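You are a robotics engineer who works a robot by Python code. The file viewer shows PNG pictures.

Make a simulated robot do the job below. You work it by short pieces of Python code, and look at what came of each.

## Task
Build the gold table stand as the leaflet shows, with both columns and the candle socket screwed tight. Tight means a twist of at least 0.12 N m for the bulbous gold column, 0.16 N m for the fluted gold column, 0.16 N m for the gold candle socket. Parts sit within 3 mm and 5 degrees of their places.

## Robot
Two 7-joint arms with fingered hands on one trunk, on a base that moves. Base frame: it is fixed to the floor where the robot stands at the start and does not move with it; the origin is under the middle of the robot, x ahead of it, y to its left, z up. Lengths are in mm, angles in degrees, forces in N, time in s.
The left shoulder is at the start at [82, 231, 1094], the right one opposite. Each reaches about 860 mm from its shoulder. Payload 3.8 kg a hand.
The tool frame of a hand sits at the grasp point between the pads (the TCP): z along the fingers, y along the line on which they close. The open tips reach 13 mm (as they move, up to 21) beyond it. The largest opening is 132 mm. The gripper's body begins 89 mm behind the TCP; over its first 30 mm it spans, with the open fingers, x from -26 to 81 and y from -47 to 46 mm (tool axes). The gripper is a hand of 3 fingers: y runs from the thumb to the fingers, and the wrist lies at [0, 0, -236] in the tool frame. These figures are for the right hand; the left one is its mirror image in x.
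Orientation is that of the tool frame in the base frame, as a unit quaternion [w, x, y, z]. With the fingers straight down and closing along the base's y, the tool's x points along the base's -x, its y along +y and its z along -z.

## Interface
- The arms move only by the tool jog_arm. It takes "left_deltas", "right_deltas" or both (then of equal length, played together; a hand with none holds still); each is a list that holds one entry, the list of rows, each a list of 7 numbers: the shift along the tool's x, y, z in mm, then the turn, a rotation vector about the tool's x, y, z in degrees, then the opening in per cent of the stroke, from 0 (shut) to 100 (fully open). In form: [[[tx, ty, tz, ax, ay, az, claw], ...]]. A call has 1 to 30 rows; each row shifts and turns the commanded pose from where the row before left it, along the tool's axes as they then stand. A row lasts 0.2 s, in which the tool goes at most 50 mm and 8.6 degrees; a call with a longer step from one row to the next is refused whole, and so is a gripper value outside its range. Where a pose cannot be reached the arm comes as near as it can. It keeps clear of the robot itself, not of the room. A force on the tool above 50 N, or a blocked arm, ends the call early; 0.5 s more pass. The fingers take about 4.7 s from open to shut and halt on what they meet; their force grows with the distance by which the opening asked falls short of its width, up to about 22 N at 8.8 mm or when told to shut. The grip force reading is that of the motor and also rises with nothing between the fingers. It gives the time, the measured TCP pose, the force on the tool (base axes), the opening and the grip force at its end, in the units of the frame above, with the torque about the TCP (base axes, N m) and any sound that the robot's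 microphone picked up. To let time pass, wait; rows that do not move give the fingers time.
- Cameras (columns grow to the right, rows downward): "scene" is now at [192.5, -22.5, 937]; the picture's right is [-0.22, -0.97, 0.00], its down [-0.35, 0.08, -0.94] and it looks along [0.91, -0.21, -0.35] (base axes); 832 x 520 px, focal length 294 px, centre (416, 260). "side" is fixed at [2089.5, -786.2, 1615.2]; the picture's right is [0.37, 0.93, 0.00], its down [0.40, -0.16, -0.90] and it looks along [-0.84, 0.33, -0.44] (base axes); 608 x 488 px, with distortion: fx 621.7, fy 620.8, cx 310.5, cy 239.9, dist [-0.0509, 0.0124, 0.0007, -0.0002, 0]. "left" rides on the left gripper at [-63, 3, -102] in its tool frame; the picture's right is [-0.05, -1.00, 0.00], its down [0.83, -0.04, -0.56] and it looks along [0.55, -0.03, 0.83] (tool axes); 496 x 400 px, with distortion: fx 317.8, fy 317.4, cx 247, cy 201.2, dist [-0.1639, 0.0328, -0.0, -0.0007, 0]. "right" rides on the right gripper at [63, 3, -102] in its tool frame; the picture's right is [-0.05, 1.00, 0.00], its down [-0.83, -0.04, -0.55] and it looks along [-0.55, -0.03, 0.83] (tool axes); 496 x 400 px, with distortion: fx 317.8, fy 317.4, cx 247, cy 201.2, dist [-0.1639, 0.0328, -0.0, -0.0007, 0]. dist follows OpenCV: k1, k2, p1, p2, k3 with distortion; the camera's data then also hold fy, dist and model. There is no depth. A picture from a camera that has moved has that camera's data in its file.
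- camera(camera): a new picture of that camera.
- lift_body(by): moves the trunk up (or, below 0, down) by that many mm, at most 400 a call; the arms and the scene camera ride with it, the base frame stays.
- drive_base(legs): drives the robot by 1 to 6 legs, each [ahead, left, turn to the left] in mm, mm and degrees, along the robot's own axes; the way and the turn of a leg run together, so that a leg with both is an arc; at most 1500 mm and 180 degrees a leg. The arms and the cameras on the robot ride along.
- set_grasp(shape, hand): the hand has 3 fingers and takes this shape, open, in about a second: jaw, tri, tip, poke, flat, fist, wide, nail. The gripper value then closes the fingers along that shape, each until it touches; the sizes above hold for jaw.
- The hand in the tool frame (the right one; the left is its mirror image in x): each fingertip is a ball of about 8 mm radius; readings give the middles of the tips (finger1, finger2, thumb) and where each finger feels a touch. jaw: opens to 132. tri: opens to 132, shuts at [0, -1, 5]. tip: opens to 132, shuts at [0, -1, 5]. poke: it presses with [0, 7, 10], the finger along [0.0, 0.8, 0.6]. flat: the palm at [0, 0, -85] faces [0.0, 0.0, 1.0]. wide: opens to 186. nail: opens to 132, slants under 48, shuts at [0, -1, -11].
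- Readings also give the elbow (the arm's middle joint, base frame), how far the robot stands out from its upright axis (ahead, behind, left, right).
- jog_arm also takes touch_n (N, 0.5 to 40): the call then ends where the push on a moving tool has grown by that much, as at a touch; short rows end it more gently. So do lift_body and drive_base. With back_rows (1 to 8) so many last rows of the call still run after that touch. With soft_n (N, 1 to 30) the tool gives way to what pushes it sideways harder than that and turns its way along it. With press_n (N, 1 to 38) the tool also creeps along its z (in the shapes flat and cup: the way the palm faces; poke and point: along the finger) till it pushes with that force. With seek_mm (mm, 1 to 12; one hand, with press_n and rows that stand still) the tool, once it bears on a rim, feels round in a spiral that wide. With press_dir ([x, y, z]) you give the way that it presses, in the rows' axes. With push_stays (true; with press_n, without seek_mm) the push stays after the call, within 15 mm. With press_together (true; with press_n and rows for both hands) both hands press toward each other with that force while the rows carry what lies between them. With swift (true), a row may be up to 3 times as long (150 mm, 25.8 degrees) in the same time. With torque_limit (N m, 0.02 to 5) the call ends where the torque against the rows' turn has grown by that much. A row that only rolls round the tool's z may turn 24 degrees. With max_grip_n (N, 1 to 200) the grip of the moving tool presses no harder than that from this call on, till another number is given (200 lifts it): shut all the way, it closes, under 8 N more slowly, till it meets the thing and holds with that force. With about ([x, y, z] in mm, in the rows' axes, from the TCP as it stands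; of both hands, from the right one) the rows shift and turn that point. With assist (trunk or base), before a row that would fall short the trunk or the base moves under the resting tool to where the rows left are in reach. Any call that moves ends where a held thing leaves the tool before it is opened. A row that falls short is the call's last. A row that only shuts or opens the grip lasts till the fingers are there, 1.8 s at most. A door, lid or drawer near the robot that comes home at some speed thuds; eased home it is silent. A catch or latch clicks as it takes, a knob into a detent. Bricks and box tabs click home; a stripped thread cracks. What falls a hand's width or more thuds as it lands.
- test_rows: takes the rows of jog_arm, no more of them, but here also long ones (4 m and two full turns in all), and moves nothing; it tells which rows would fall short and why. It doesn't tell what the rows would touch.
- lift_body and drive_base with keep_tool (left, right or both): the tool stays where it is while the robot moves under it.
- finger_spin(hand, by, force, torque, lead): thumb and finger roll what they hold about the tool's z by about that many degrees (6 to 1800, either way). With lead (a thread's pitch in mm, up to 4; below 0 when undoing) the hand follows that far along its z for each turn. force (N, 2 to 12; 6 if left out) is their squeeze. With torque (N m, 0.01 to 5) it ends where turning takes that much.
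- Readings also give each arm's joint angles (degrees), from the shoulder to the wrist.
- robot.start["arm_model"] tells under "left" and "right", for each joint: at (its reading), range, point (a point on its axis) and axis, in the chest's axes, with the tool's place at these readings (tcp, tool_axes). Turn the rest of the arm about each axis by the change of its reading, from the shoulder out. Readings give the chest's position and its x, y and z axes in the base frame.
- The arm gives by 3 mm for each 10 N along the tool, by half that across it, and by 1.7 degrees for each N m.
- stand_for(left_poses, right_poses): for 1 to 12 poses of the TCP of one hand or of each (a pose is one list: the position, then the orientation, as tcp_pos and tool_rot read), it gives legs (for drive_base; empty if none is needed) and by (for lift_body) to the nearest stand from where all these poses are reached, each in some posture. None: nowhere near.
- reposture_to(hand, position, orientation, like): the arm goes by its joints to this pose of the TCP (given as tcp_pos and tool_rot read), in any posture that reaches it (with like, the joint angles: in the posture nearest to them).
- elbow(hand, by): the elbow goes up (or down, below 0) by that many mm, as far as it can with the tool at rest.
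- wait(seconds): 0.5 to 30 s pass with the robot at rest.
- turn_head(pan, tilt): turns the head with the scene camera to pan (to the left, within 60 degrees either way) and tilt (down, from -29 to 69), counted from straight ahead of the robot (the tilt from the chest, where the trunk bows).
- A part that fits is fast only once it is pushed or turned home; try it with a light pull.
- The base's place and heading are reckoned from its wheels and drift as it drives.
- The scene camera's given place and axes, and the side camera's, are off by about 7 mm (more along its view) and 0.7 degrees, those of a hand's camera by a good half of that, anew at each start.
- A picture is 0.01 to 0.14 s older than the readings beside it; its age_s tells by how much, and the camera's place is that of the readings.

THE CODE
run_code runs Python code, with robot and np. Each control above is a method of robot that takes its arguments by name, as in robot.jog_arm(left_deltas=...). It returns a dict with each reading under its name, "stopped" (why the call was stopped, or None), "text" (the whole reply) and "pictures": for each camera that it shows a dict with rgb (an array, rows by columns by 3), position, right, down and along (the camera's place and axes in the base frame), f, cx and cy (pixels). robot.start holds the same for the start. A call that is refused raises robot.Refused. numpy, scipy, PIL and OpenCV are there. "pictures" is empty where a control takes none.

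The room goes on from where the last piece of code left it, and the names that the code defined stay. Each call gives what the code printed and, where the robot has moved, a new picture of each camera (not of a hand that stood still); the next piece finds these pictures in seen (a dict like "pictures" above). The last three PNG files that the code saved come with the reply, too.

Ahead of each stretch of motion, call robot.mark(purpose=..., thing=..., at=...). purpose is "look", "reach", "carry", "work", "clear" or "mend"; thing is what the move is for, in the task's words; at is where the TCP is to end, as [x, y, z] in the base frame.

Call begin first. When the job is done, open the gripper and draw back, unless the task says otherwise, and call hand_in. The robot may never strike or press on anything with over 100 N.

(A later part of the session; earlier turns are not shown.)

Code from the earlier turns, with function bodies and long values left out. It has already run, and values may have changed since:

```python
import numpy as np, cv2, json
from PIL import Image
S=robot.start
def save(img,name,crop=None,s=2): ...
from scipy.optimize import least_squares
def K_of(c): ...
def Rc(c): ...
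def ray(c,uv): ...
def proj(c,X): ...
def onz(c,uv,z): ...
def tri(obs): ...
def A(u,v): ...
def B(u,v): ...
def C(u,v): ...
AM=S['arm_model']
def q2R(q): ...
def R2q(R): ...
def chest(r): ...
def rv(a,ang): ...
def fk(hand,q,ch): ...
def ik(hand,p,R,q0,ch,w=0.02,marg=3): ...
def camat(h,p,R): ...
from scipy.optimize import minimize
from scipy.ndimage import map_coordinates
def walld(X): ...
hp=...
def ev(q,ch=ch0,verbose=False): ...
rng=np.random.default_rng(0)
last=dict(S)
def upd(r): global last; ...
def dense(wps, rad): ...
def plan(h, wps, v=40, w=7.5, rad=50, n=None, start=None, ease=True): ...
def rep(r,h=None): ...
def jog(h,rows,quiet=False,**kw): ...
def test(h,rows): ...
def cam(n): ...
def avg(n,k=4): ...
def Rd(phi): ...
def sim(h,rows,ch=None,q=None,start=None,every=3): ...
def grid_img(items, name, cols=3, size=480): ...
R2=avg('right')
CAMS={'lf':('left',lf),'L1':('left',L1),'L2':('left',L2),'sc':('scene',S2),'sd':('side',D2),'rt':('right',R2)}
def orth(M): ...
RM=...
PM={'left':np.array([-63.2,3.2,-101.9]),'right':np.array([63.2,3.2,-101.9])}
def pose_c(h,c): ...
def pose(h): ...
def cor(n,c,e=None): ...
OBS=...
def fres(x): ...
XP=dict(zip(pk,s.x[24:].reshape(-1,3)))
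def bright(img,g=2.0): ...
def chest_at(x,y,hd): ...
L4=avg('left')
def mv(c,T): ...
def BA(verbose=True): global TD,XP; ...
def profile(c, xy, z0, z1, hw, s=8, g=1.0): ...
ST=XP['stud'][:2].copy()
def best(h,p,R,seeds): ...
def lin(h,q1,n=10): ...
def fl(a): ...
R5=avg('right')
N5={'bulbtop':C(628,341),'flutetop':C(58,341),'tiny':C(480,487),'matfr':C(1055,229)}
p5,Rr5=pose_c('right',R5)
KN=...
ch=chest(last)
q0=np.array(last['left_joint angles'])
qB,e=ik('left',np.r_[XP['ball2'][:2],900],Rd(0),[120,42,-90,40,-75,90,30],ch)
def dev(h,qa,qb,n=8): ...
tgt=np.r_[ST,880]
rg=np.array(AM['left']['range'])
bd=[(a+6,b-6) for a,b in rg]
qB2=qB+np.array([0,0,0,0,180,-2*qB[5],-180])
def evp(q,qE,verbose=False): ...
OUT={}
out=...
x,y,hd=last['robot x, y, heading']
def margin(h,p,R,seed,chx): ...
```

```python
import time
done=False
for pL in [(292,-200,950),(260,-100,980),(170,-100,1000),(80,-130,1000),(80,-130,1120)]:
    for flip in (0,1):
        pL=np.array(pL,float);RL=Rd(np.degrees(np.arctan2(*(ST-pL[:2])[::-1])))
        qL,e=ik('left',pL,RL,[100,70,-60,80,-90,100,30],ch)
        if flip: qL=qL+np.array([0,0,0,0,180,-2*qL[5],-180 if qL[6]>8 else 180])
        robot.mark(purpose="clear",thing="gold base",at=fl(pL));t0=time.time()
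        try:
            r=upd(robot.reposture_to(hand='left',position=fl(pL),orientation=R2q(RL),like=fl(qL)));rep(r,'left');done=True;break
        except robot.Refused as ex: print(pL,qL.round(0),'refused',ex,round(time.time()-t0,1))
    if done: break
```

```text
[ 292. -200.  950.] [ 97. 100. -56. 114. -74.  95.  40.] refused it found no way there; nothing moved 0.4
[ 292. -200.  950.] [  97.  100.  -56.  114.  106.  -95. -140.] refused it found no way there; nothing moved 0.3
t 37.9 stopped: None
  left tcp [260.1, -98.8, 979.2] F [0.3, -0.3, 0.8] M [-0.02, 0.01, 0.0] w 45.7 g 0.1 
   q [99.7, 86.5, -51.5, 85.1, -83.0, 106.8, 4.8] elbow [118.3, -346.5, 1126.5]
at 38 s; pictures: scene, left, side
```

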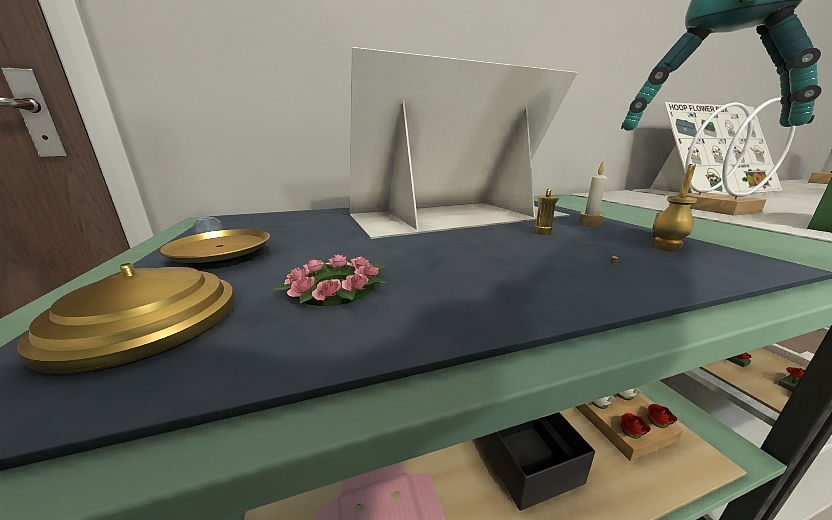

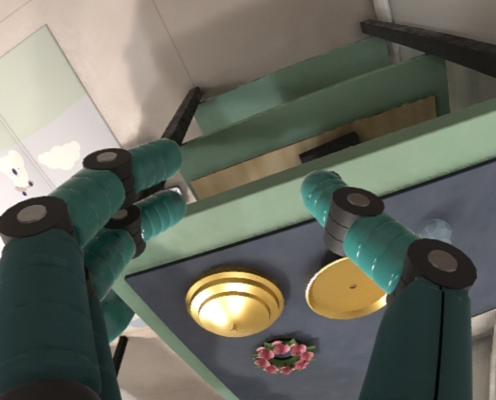

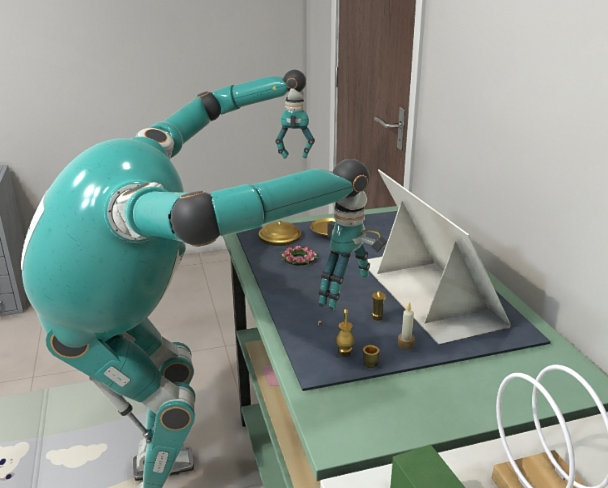

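```python
L6=avg('left')
Rg=Rd(34);pg=np.r_[XP['bulbtop'][:2],847.5]-Rg@np.array([0,.4,0])
robot.mark(purpose="reach",thing="bulbous gold column",at=fl(pg))
rows=plan('right',[(pg,Rg,41)],n=14)
r=jog('right',rows)
p,R=pose('right');print(p,R.T@(p-pg),r['right_fingertips'])
R6=avg('right');S6=avg('scene')
save(R6['rgb'],'a.png',None,2.5)
Image.fromarray(profile(cor('scene',S6),XP['bulbtop'],800,950,70,s=6,g=1.3)).save('b.png')
```

```text
t 41.2 stopped: None
  right tcp [1095.0, -306.8, 847.2] F [0.1, -1.0, 1.0] M [-0.02, 0.02, 0.03] w 53.2 g 0.0 
   q [125.1, 98.7, -110.4, 98.5, -75.6, 72.6, -23.8] elbow [1116.9, -594.7, 1167.1]
[1095.05 -306.11  846.92] [ 0.24 -1.74  0.58] [[11.8, 35.8, 5.0], [-11.5, 36.3, 5.8], [0.7, -34.6, 4.0]]
at 41 s; pictures: scene, right, side, a.png, b.png
```

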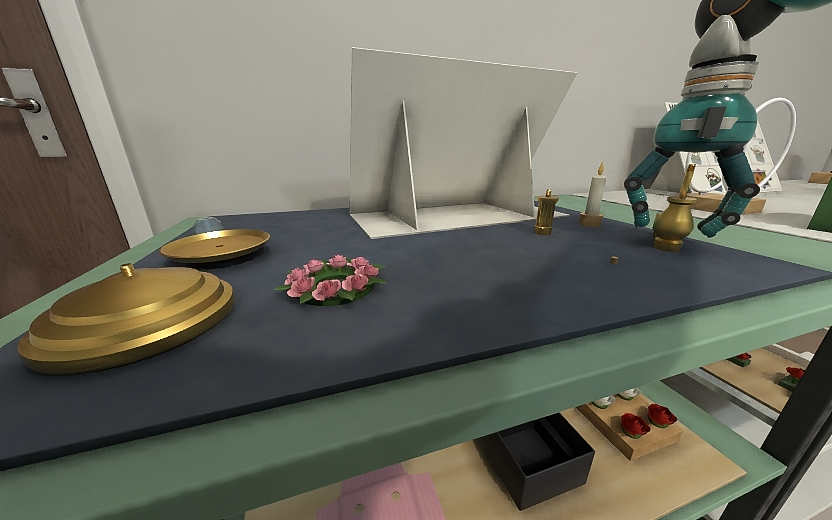

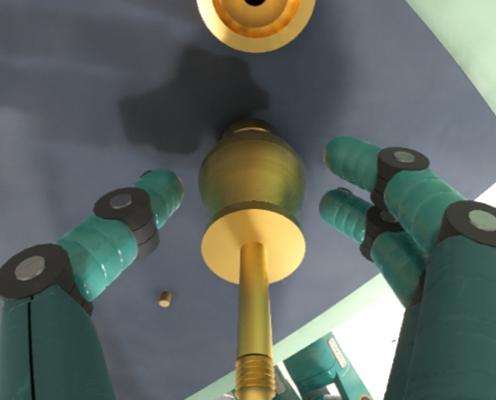

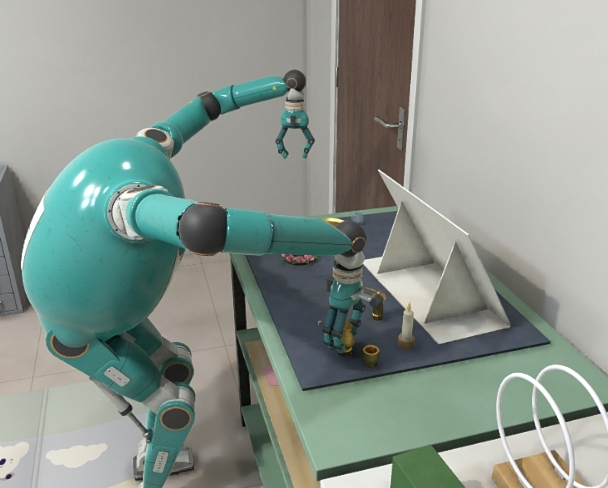

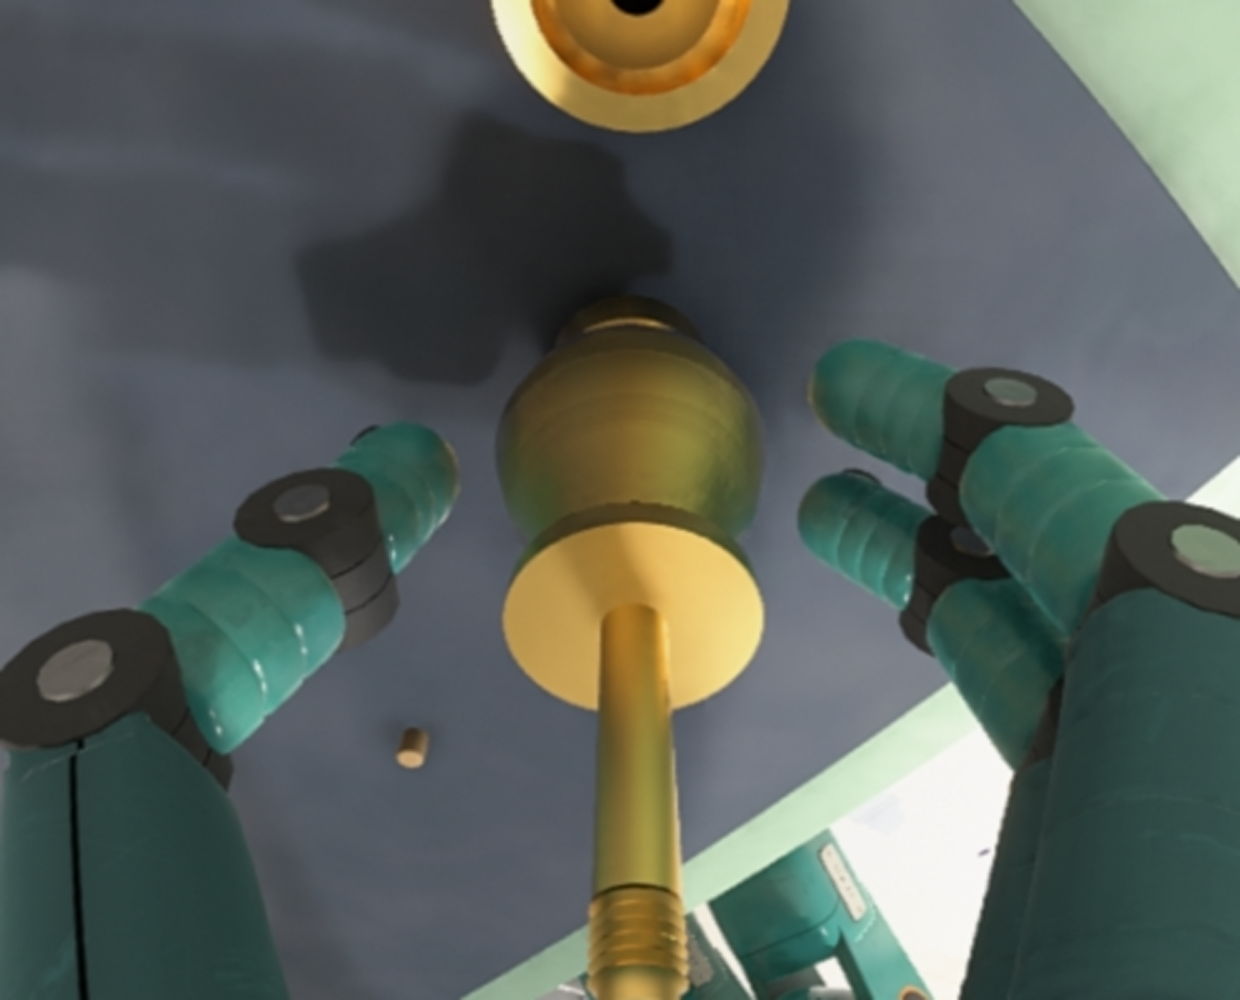

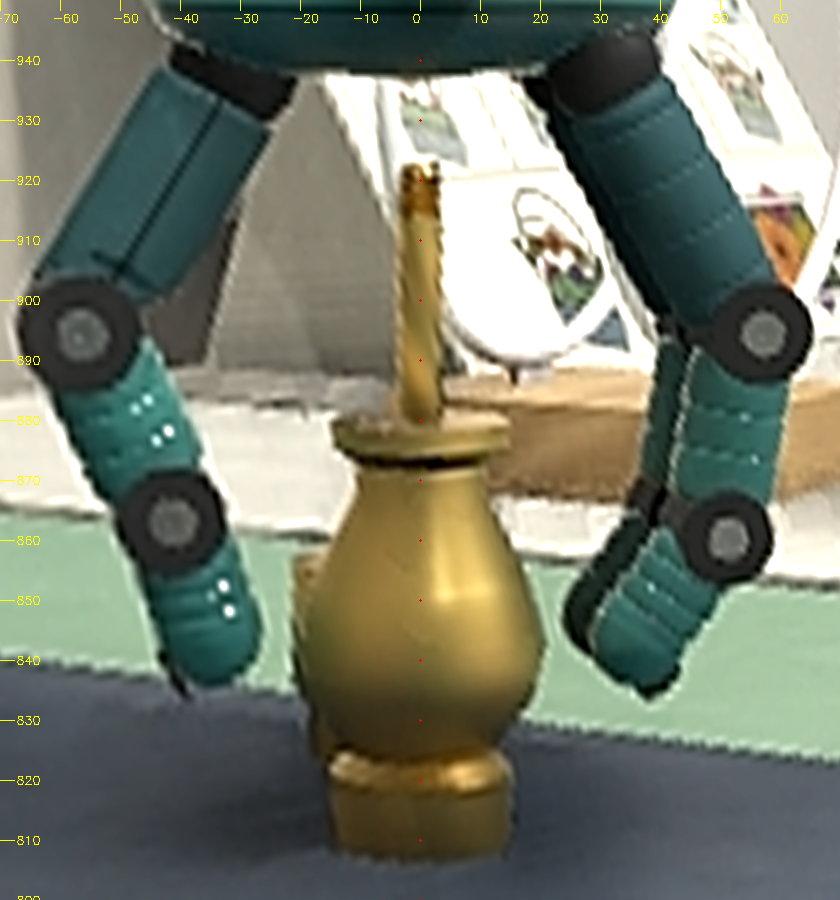

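```python
def circ(Cn,r,angs,Rf=np.eye(3)):
    a=np.radians(angs);return np.array(Cn)+r*(np.outer(np.cos(a),Rf[:,0])+np.outer(np.sin(a),Rf[:,1]))
def fitcirc(c,Cn,r,angs=np.arange(0,360,4),win=(6,3,2),fixr=False,sign=0):
    Cn=np.array(Cn,float);img=c['rgb'].astype(float)
    for w in win:
        uv=proj(c,circ(Cn,r,angs));tg=proj(c,circ(Cn,r,angs+.5))-uv;nm=np.c_[tg[:,1],-tg[:,0]];nm/=np.linalg.norm(nm,axis=1)[:,None]
        nm*=np.sign(((uv-proj(c,Cn))*nm).sum(1))[:,None]
        ts=np.arange(-w-.5,w+.51,.125);Q=uv[:,None,:]+ts[None,:,None]*nm[:,None,:]
        V=np.stack([map_coordinates(img[...,k],[Q[...,1],Q[...,0]],order=1,mode='nearest') for k in range(3)],-1)
        dV=V[:,8:]-V[:,:-8];G=np.linalg.norm(dV,axis=2) if sign==0 else sign*dV.mean(2);j=G.argmax(1);E=uv+ts[4:-4][j][:,None]*nm
        ok=(G.max(1)>4)&(E[:,0]>1)&(E[:,1]>1)&(E[:,0]<img.shape[1]-2)&(E[:,1]<img.shape[0]-2)
        f=lambda x:((proj(c,circ([x[0],x[1],Cn[2]],r if fixr else x[2],angs[ok]))-E[ok])*nm[ok]).sum(1)
        s=least_squares(f,[Cn[0],Cn[1],r],loss='cauchy',f_scale=.5);Cn[:2]=s.x[:2];r=r if fixr else s.x[2]
    return Cn,r,float(np.median(abs(s.fun))),E[ok]
CAMS['R6']=('right',R6);CAMS['L6']=('left',L6);its=[]
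OBS['bflange']={};OBS['fflange']={};OBS['socket']={}
for key,Cn,rr,cams in [('bflange',[*XP['bulbtop'][:2],879.5],14.5,['R4','R5','R6']),('fflange',[*XP['flutetop'][:2],869.5],15,['R4','R5']),('socket',[1149,-272.5,845.5],15.5,['R4','R5','R6'])]:
    for k in cams:
        c=cor(*CAMS[k]);Cf,rf,e,E=fitcirc(c,Cn,rr,win=(4,3,2),sign=-1);uv=proj(c,Cf)[0];print(key,k,Cf,round(rf,2),round(e,2),uv);OBS[key][k]=tuple(uv);its.append((c['rgb'],uv,np.abs(E-uv).max()*1.3,key+k,list(E)+[uv]))
its+=[(R6['rgb'],C(413,748),12,'tiny'),(L6['rgb'],proj(cor('left',L6),XP['stud'])[0],12,'stud'),(L6['rgb'],proj(cor('left',L6),XP['dishhole'])[0],12,'dish'),(L6['rgb'],proj(cor('left',L6),XP['matnr'])[0],12,'mat')]
grid_img(its,'a.png',4,380)
```

```text
bflange R4 [1095.8  -307.79  879.5 ] 15.17 0.25 [111.73 228.87]
bflange R5 [1096.16 -308.06  879.5 ] 15.25 0.14 [250.52 109.71]
bflange R6 [1095.2  -306.89  879.5 ] 15.15 0.14 [252.81 250.88]
fflange R4 [ 999.55 -176.05  869.5 ] 16.09 0.14 [225.34 286.53]
fflange R5 [ 999.76 -176.42  869.5 ] 16.17 0.14 [ 30.43 130.68]
socket R4 [1153.3  -274.95  845.5 ] 16.92 0.39 [ 94.46 238.56]
socket R5 [1149.76 -274.47  845.5 ] 14.44 0.58 [249.24   0.29]
socket R6 [1151.89 -273.12  845.5 ] 17.12 0.15 [255.67  -8.37]
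at 41 s; pictures: a.png
```

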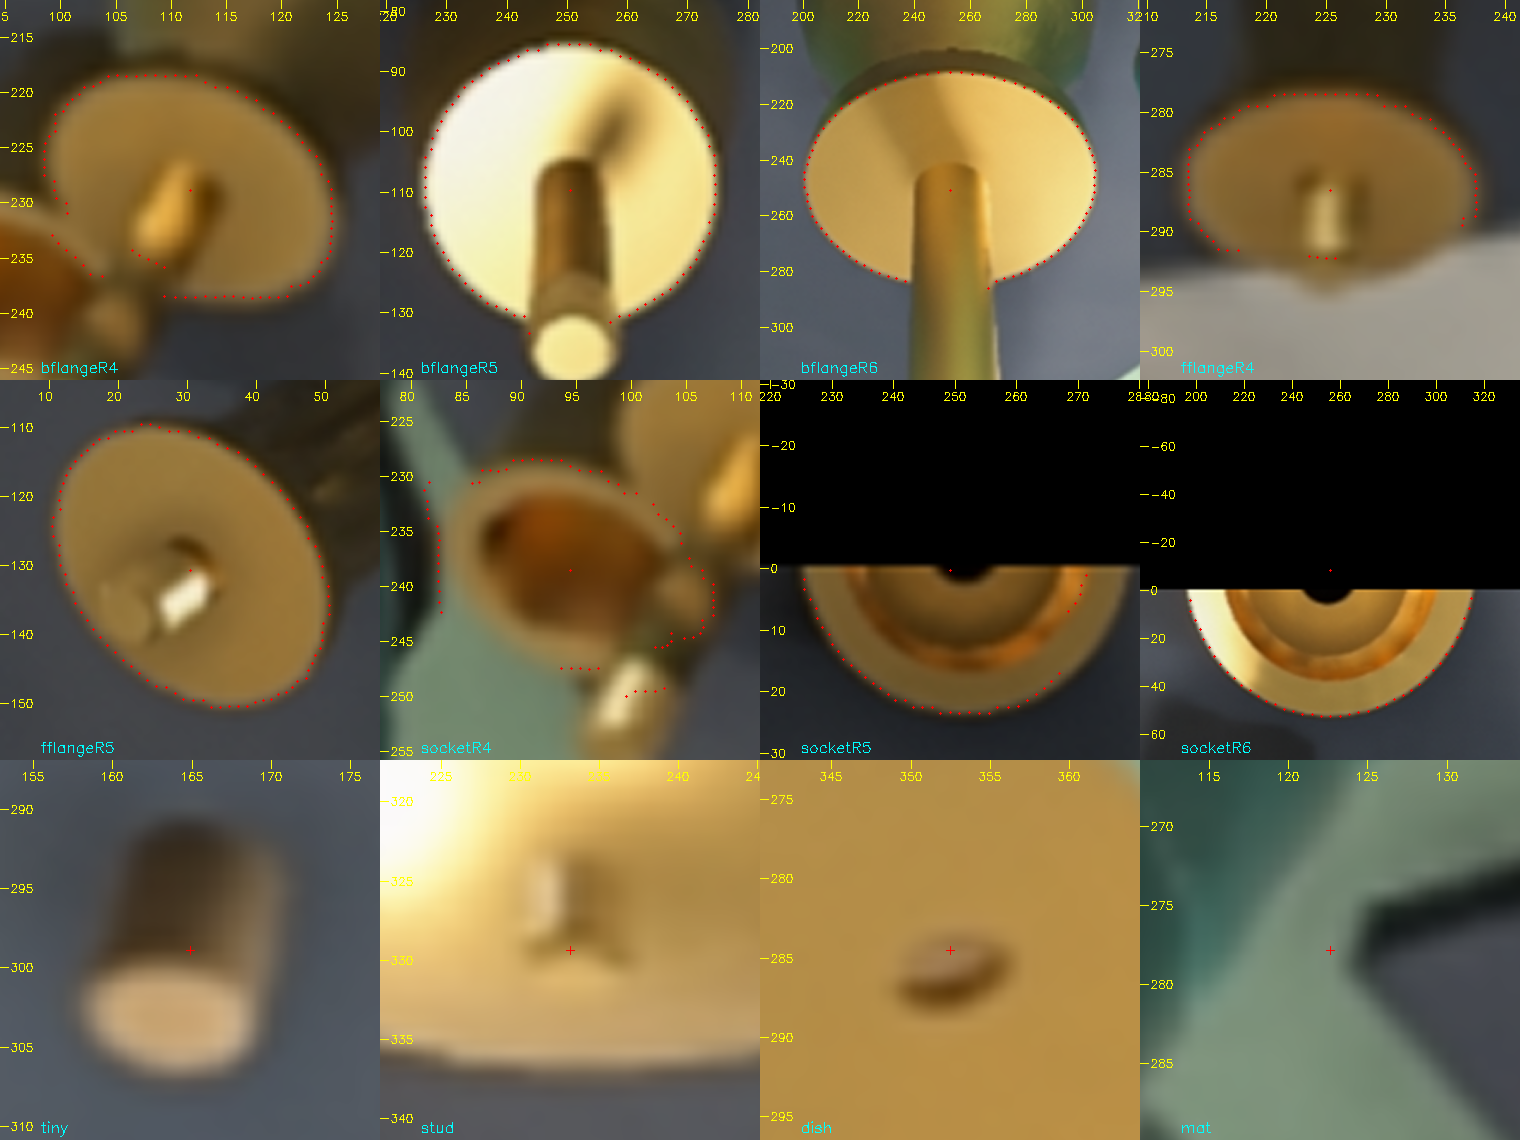

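```python
del OBS['socket']
OBS['tiny']['R6']=(164.8,298.8);OBS['stud']['L6']=(233.2,330.6);OBS['dishhole']['L6']=(352.5,286.0);OBS['matnr']['L6']=(123.6,279.2)
r=jog('right',[[-.3,-1.6,0,0,0,0,36],[0,0,0,0,0,0,0]],max_grip_n=4)
def touch(r,h): print({k:v for k,v in r.items() if k.startswith(h) and k not in (h+'_tcp_pos',h+'_tool_rot',h+'_joint angles',h+'_elbow',h+'_wrist_force',h+'_moment')},{k:v for k,v in r.items() if k not in S and not k.startswith(('left','right'))})
touch(r,'right')
R7=avg('right');save(R7['rgb'],'a.png',None,2.5)
```

```text
t 42.5 stopped: None
  right tcp [1095.2, -305.6, 847.8] F [-0.2, -0.6, -0.2] M [-0.03, 0.01, 0.02] w 35.1 g 4.2 
   q [125.1, 98.5, -110.3, 98.4, -75.5, 72.6, -23.7] elbow [1118.6, -593.1, 1167.7]
{'right_gripper_width': 35.1, 'right_grip_force': 4.2, 'right_shape': 'jaw', 'right_fingertips': [[12.2, 27.3, 5.3], [-12.2, 28.5, 4.9], [0.3, -25.2, 4.2]], 'right_touch': [[9.7, 21.9, 7.2], [-8.7, 22.2, 6.5], [0.9, -17.2, 6.5]], "right joints allow a turn about the tool's z of": [190.0, -140.0]} {}
at 43 s; pictures: scene, right, side, a.png
```

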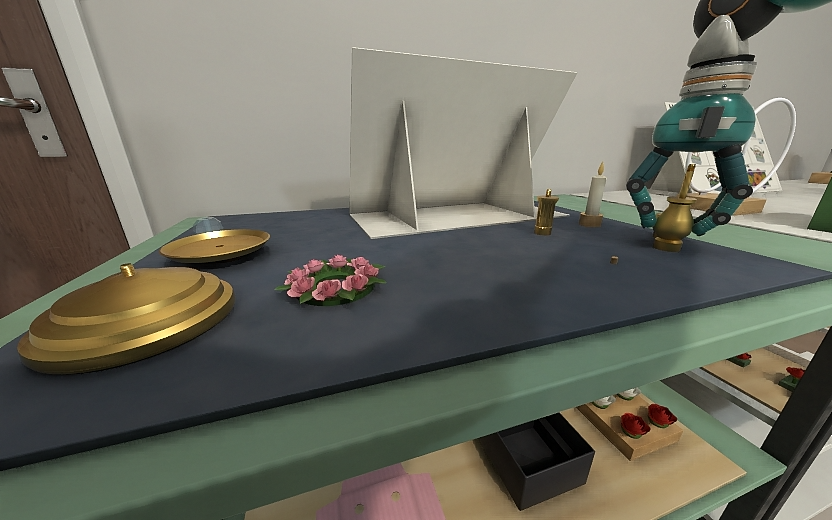

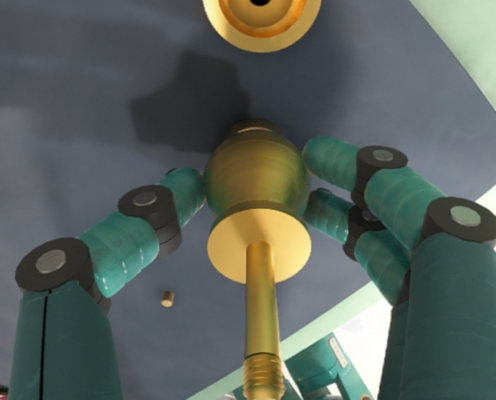

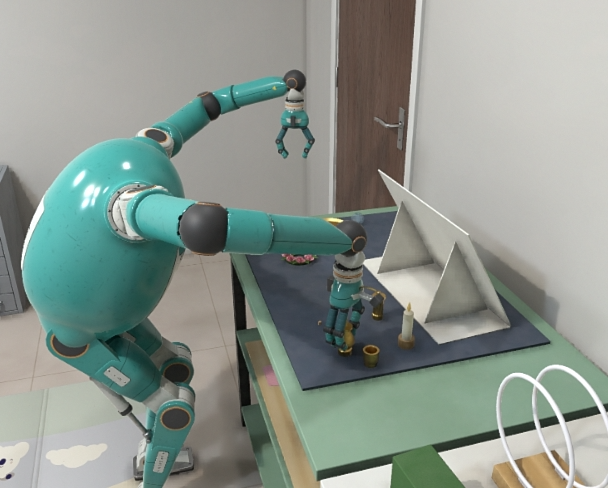

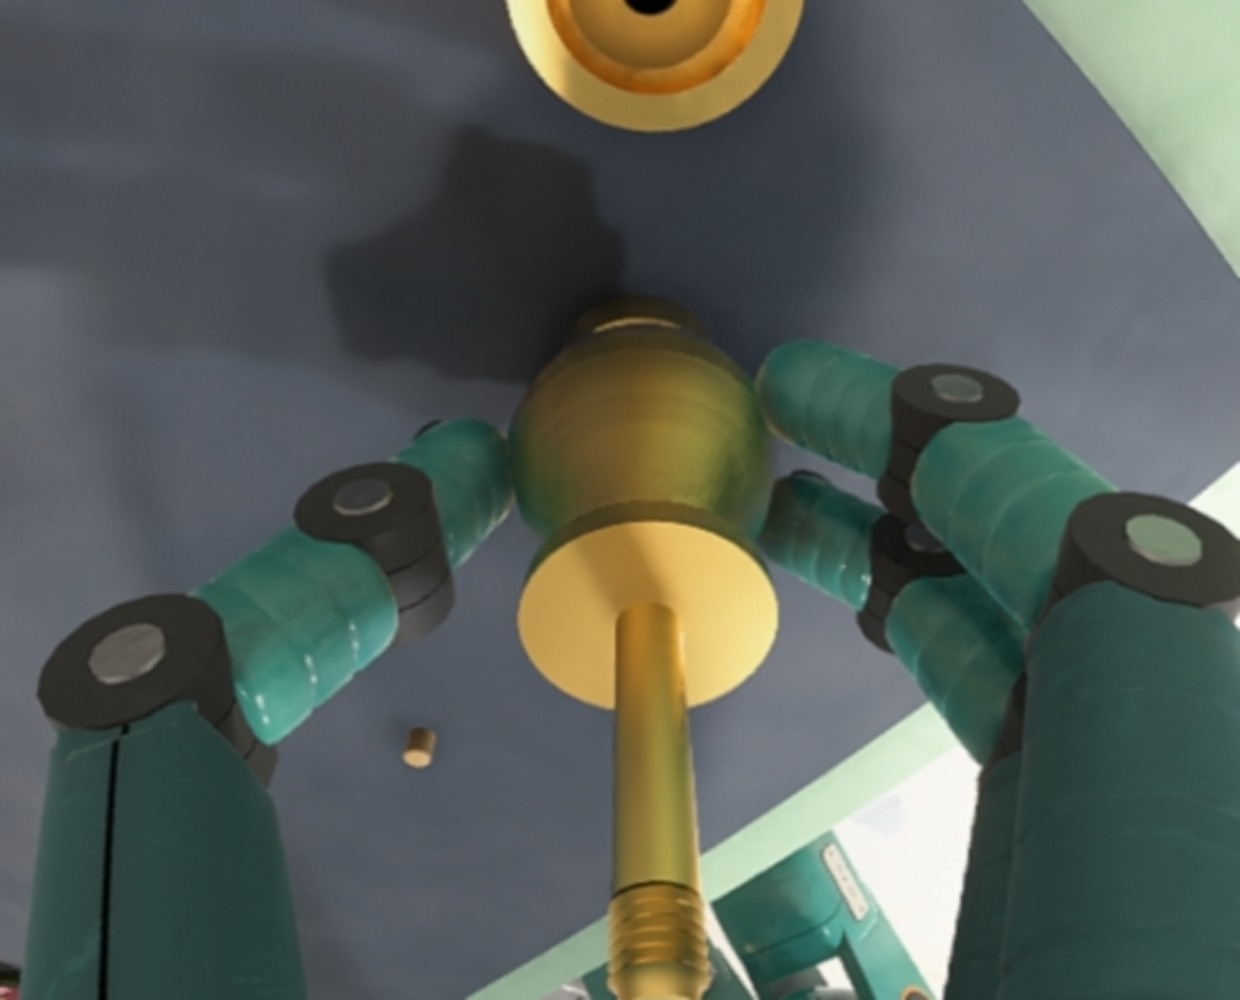

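```python
r=jog('right',[[0,0,0,0,0,0,0]]*2,max_grip_n=9);touch(r,'right')
R8=avg('right')
def toolcam(h,c):
    # corrected camera expressed in the tool frame
    d=dict(c);d['position']=PM[h].copy();d['right'],d['down'],d['along']=RM[h].T;return cor(h,d)
f7=fitcirc(toolcam('right',R7),[0,2.4,-32.5],15.15,sign=-1,win=(8,4,2));f8=fitcirc(toolcam('right',R8),f7[0],15.15,sign=-1,win=(10,4,2));print(f7[:3],f8[:3])
if np.linalg.norm(f7[0]-f8[0])<1.2 and r['right_gripper_width']>30:
    robot.mark(purpose="carry",thing="bulbous gold column",at=[496.7,-241,890])
    r=jog('right',[[0,0,-d,0,0,0,0] for d in (3,6,10,14,14)]);touch(r,'right')
R9=avg('right');S9=avg('scene');print(fitcirc(toolcam('right',R9),f7[0],15.15,sign=-1,win=(10,4,2))[:3])
Image.fromarray(profile(cor('scene',S9),XP['bulbtop'],800,990,70,s=5,g=1.3)).save('b.png')
```

```text
t 43.1 stopped: None
  right tcp [1095.3, -305.8, 847.7] F [0.2, -0.2, 0.6] M [-0.02, 0.01, 0.02] w 34.5 g 8.5 
   q [125.1, 98.5, -110.3, 98.4, -75.5, 72.6, -23.7] elbow [1118.6, -593.1, 1167.7]
{'right_mean force': [-0.19, -0.67, 0.18], 'right_gripper_width': 34.5, 'right_grip_force': 8.5, 'right_shape': 'jaw', 'right_fingertips': [[12.2, 27.3, 5.3], [-11.6, 26.7, 4.5], [-0.2, -23.2, 4.2]], 'right_touch': [[8.9, 21.4, 6.9], [-8.4, 21.9, 7.1], [1.0, -17.8, 5.5]], "right joints allow a turn about the tool's z of": [190.0, -140.0]} {}
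(array([ -0.3 ,   2.43, -32.5 ]), np.float64(15.119292066659648), 0.12956360128012118) (array([ -0.32,   2.08, -32.5 ]), np.float64(15.144676400555861), 0.13068596691421192)
t 44.5 stopped: None
  right tcp [1093.3, -304.9, 894.7] F [0.0, -1.0, -1.0] M [0.01, 0.01, 0.02] w 34.5 g 9.1 
   q [128.7, 100.1, -106.3, 97.8, -74.4, 80.4, -24.0] elbow [1115.7, -603.3, 1174.3]
{'right_gripper_width': 34.5, 'right_grip_force': 9.1, 'right_shape': 'jaw', 'right_fingertips': [[12.2, 27.3, 5.3], [-11.6, 26.7, 4.5], [-0.2, -23.2, 4.2]], 'right_touch': [[9.5, 21.4, 6.9], [-8.4, 21.6, 6.9], [1.0, -18.0, 6.6]], "right joints allow a turn about the tool's z of": [190.0, -140.0]} {}
(array([ -0.45,   2.29, -32.5 ]), np.float64(15.032099650862252), 0.24732143656631655)
at 45 s; pictures: scene, right, side, b.png
```

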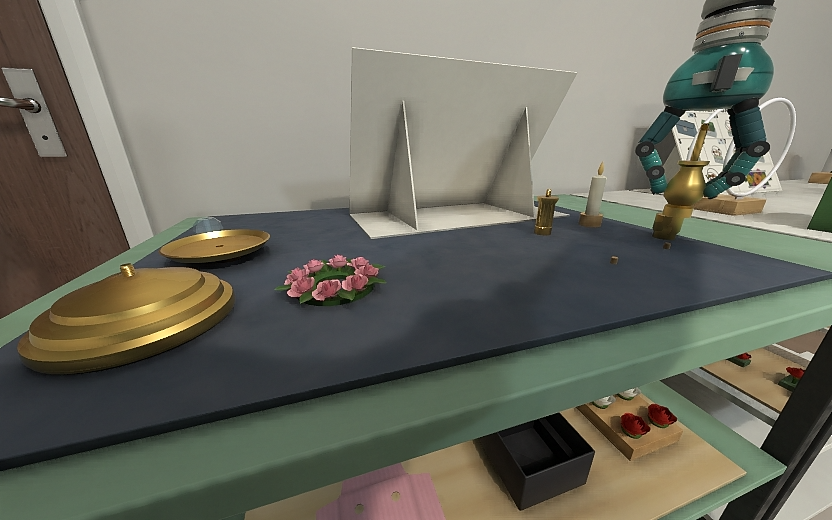

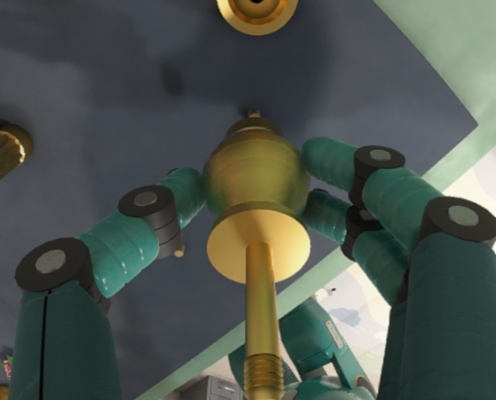

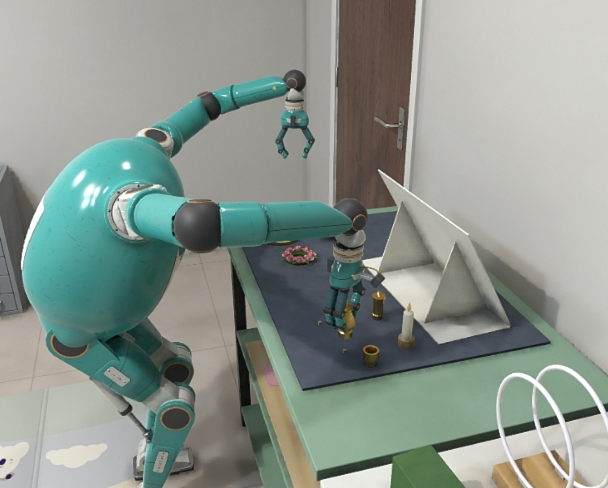

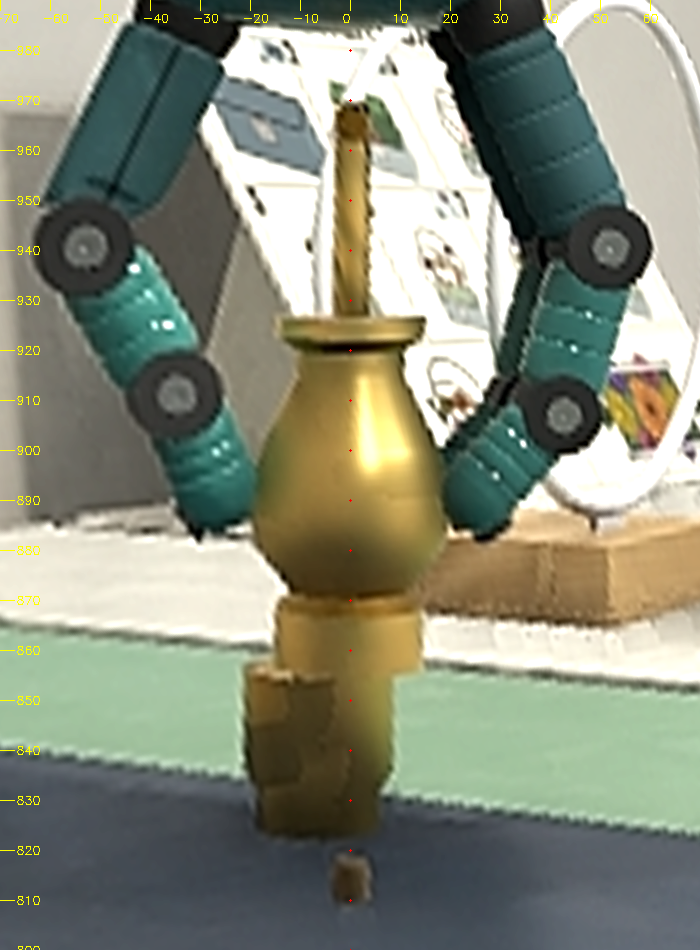

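```python
BA(False);ST=XP['stud'][:2].copy();print(XP['stud'],XP['ball2'],XP['dishhole'],XP['matnr'])
off=np.array([-.4,2.2,0]);Rt=Rd(225);pt=np.r_[ST,945]-Rt@off
rows=plan('right',[((1040,-300,940),Rd(50),0),((770,-270,950),Rd(137),0),(pt,Rt,0)],v=40,w=8.2)
t=robot.test_rows(right_deltas=[rows])['text'];print(len(rows),t)
if t.startswith('every row'):
    r=jog('right',rows);touch(r,'right')
    R10=avg('right');S10=avg('scene');L10=avg('left');p,R=pose('right');print(p+R@off,R[:,2])
    save(R10['rgb'],'a.png',(170,50,340,200),7)
    Image.fromarray(np.hstack([profile(cor('scene',S10),ST,840,1030,50,s=6,g=1.2),profile(cor('left',L10),ST,840,1030,50,s=6)])).save('b.png')
```

```text
left [ 1.55  0.05 -3.09 -0.01  0.43  0.41] [0.82 0.68 0.69 0.11 0.12 0.08]
right [-0.26 -0.8   1.18 -0.65 -0.08 -0.43] [0.61 0.62 0.76 0.1  0.1  0.1 ]
scene [  2.14  -1.03 -14.95  -0.26  -0.02   0.32] [0.95 0.73 0.53 0.06 0.1  0.05]
side [ 4.32 -5.18 -3.78 -0.32 -0.06 -0.06] [3.52 3.11 3.75 0.11 0.12 0.15]
cost 41.83781450722214 115 max 2.3814260503297646 drift [-0.17  5.74 -0.69]
[ 496.95 -241.28  860.08] [499.88  16.16 843.85] [530.85 -92.18 826.86] [ 399.05 -351.68  809.41]
25 every row is in reach
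right fingertips at the last pose, as now bent (base frame): [[471.0, -237.0, 936.0], [488.0, -220.0, 936.0], [515.0, -264.0, 937.0]]
t 50.0 stopped: None
  right tcp [498.6, -248.5, 941.3] F [0.7, 0.7, -1.0] M [0.0, 0.0, -0.01] w 34.5 g 8.6 
   q [135.7, 19.2, -81.6, 77.8, -71.7, 87.4, -149.0] elbow [779.8, -347.6, 1182.0]
{'right_gripper_width': 34.5, 'right_grip_force': 8.6, 'right_shape': 'jaw', 'right_fingertips': [[12.2, 27.3, 5.3], [-12.1, 26.4, 5.4], [-0.2, -23.2, 4.2]], 'right_touch': [[8.6, 21.0, 6.5], [-8.9, 22.2, 7.1], [0.7, -17.8, 6.5]], "right joints allow a turn about the tool's z of": [350.0, -20.0]} {}
[ 498.36 -245.09  941.49] [ 0.01  0.01 -1.  ]
at 50 s; pictures: scene, right, side, a.png, b.png
```

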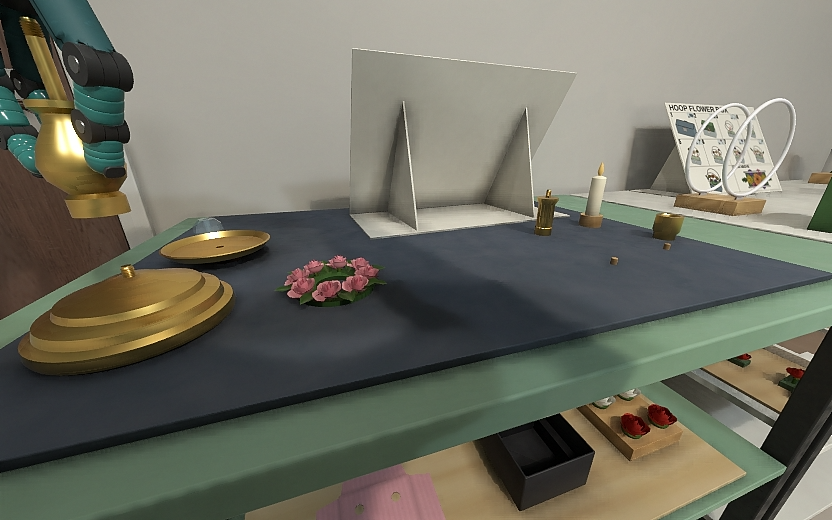

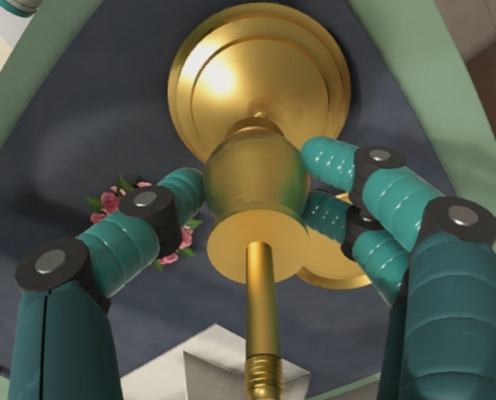

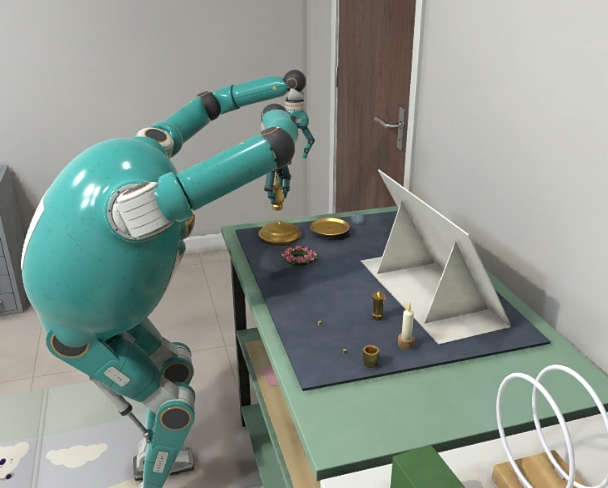

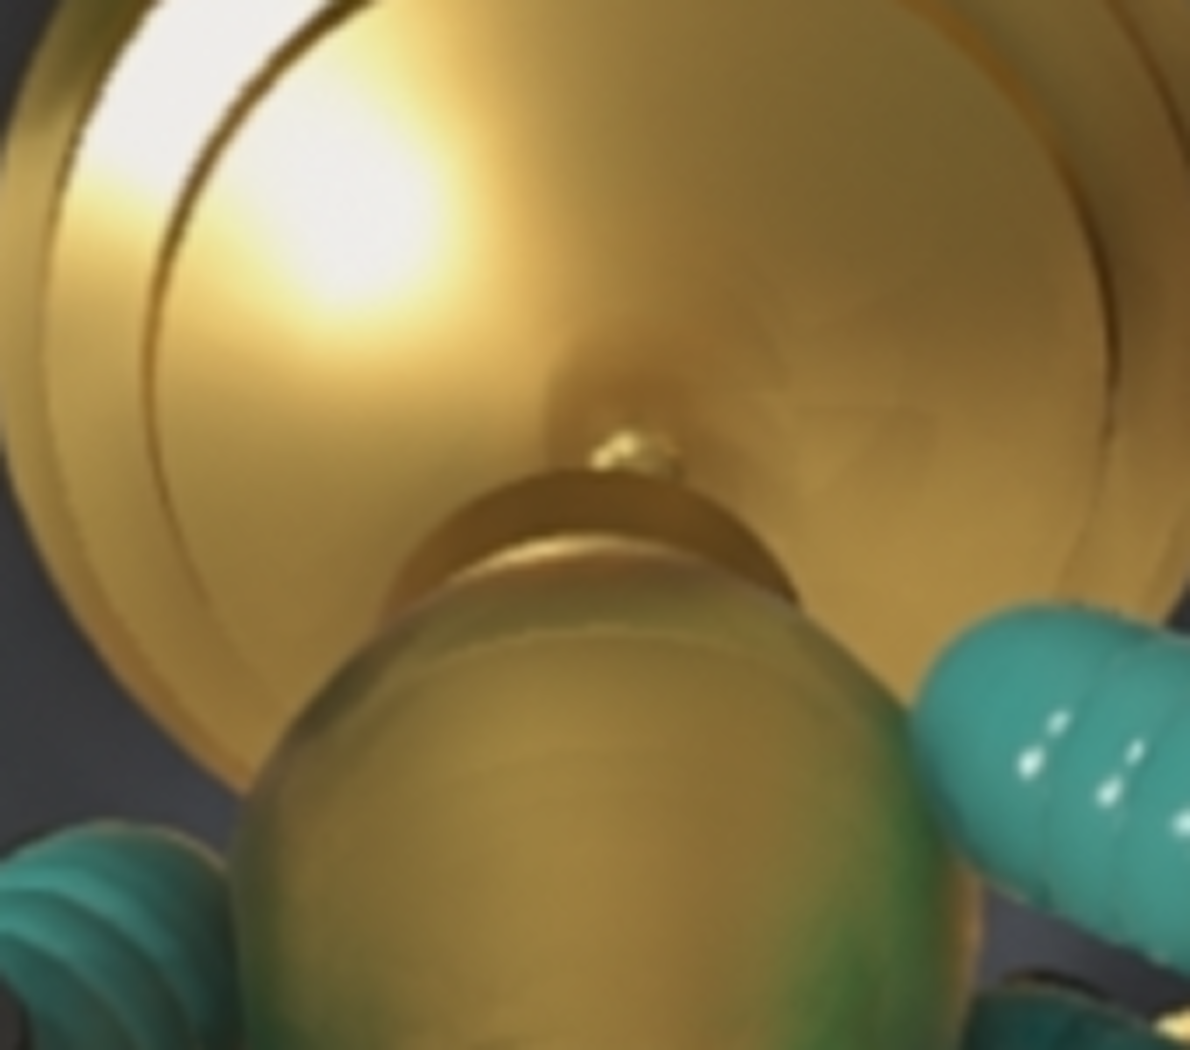

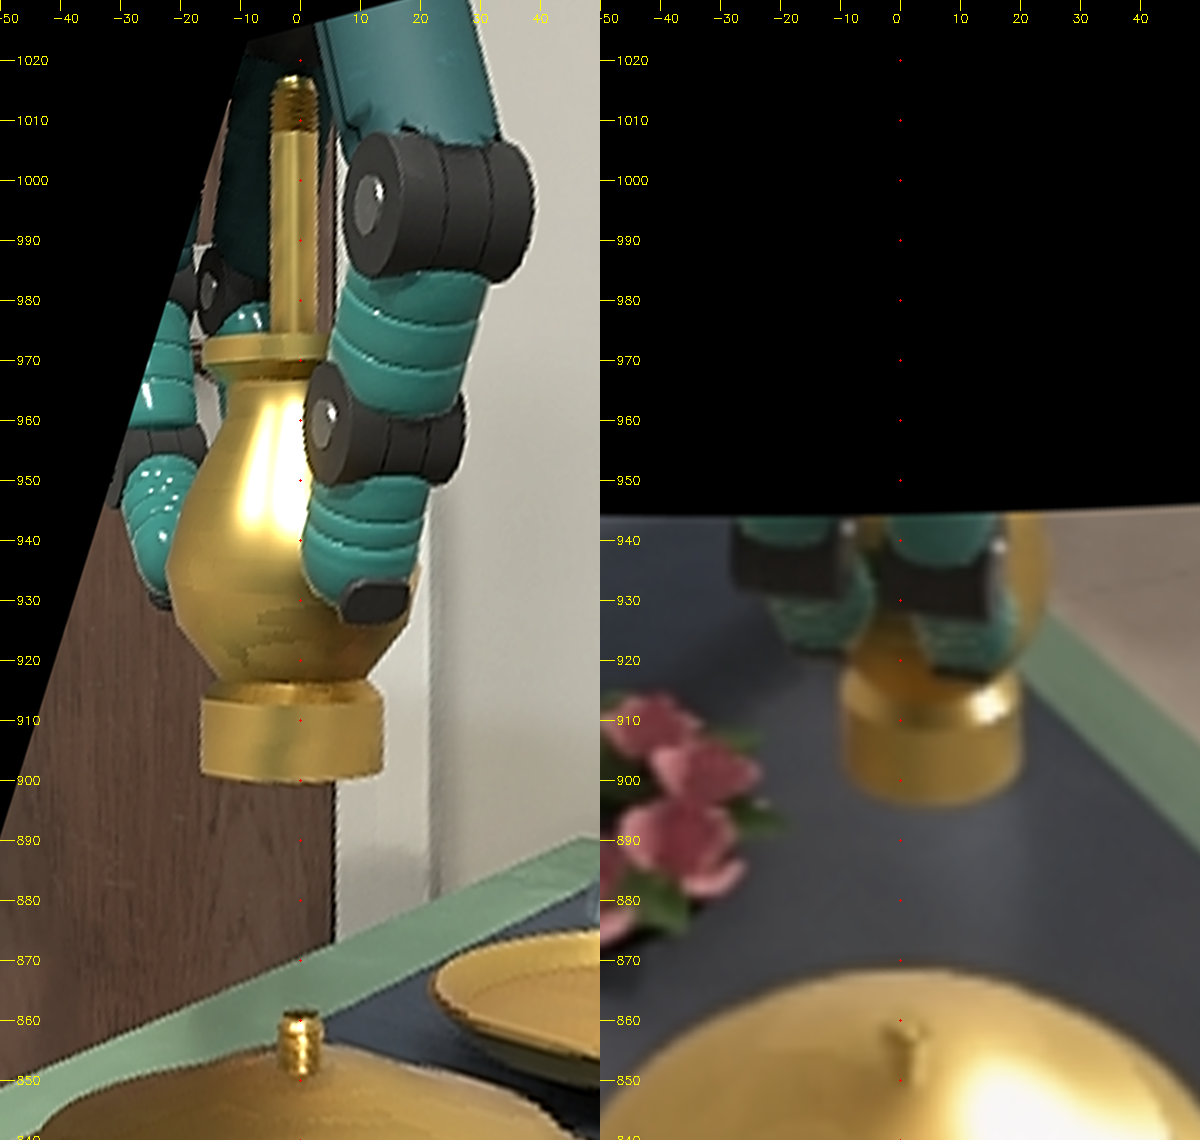

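```python
def edir(c,xy):
    d=np.array(xy[:2])-c['position'][:2];d/=np.linalg.norm(d);return np.array([d[1],-d[0]])
p,R=pose('right');c=cor('right',R10)
foot=fitcirc(c,p+R@np.array([-.4,2.2,38]),15,angs=np.arange(225-55,225+55,3),fixr=True,win=(4,2),sign=1);print('foot',foot[:3])
bs=fitcirc(c,[*ST,818],64.5,angs=np.arange(225-115,225+115,3),win=(8,4,2),sign=-1);print('base R',bs[:3])
print('base L4',fitcirc(cor('left',L4),[*ST,818],64.5,win=(8,4,2),sign=-1)[:3],'base rt',fitcirc(mv(cor('right',R2),TD),[*ST,818],64.5,win=(3,2),sign=-1)[:3])
e3=edir(c,ST);d3=(foot[0]-bs[0])[:2]@e3
Aa=np.array([edir(cor('scene',S10),ST),edir(cor('left',L10),ST),e3]);bb=np.array([-1.4,4.1,d3])
d,*_=np.linalg.lstsq(Aa,bb,rcond=None);print('offset',d,Aa@d-bb,R[:,2].tolist())
grid_img([(R10['rgb'],(260,95),100,'',list(bs[3])+list(foot[3]))],'a.png',1,900)
```

```text
foot (array([ 498.09, -245.02,  903.49]), 15, 0.12933322491808014)
base R (array([ 498.17, -238.3 ,  818.  ]), np.float64(65.51763170845425), 0.1388946031060687)
base L4 (array([ 496.93, -241.99,  818.  ]), np.float64(64.5180112907762), 0.15706547462454282) base rt (array([ 500.33, -241.61,  818.  ]), np.float64(65.28085960178386), 0.18250460934819301)
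offset [ 0.95 -5.47] [ 0.13  0.12 -0.08] [0.005484941943650735, 0.007564904754150658, -0.9999563428609951]
at 50 s; pictures: a.png
```

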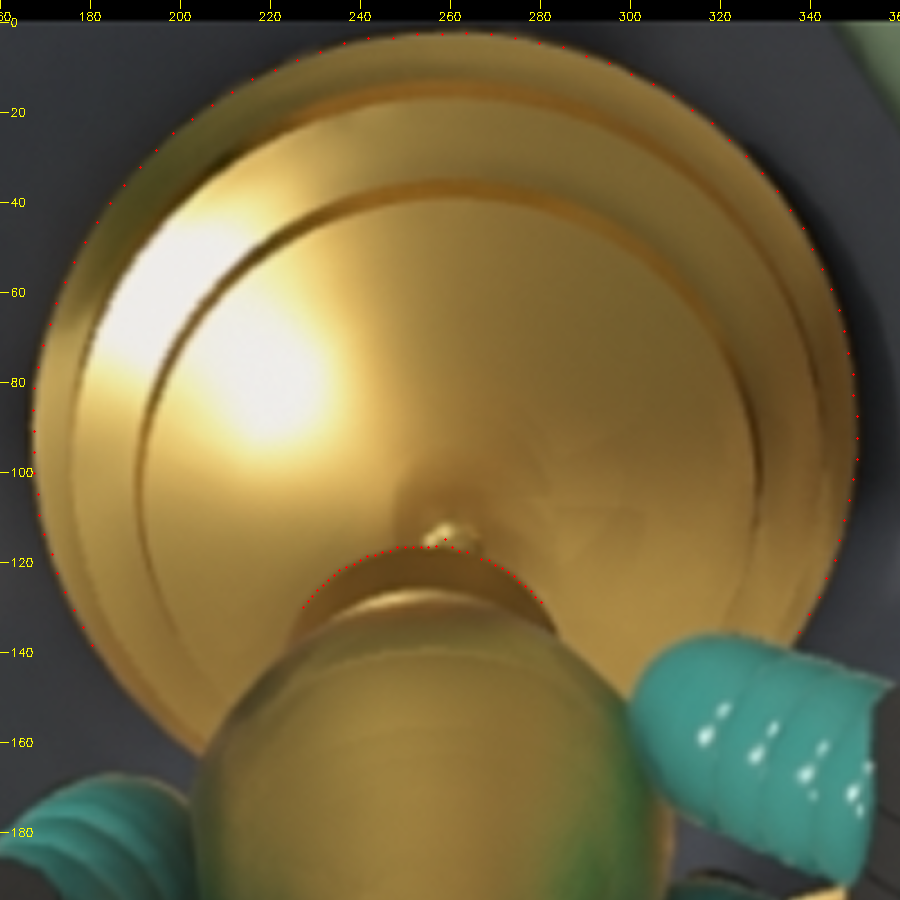

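```python
rows=plan('right',[(p+np.array([-d[0],-d[1],-38]),None,0)],v=12)
r=jog('right',rows)
def two(z0,z1,hw=35,s=10,name='b.png',h2='left'):
    global Sx,Lx
    Sx=avg('scene');Lx=avg(h2)
    Image.fromarray(np.hstack([profile(cor('scene',Sx),ST,z0,z1,hw,s=s,g=1.2),profile(cor(h2,Lx),ST,z0,z1,hw,s=s)])).save(name)
two(835,905);p,R=pose('right');print(p,p+R@off)
```

```text
t 51.4 stopped: None
  right tcp [498.1, -242.2, 902.0] F [0.6, 0.4, -1.4] M [-0.01, 0.0, 0.02] w 34.7 g 9.3 
   q [132.3, 18.1, -83.6, 78.1, -74.6, 84.4, -148.8] elbow [781.2, -341.3, 1160.1]
[ 498.87 -241.48  903.04] [ 497.6  -239.64  903.05]
at 51 s; pictures: scene, right, side, b.png
```

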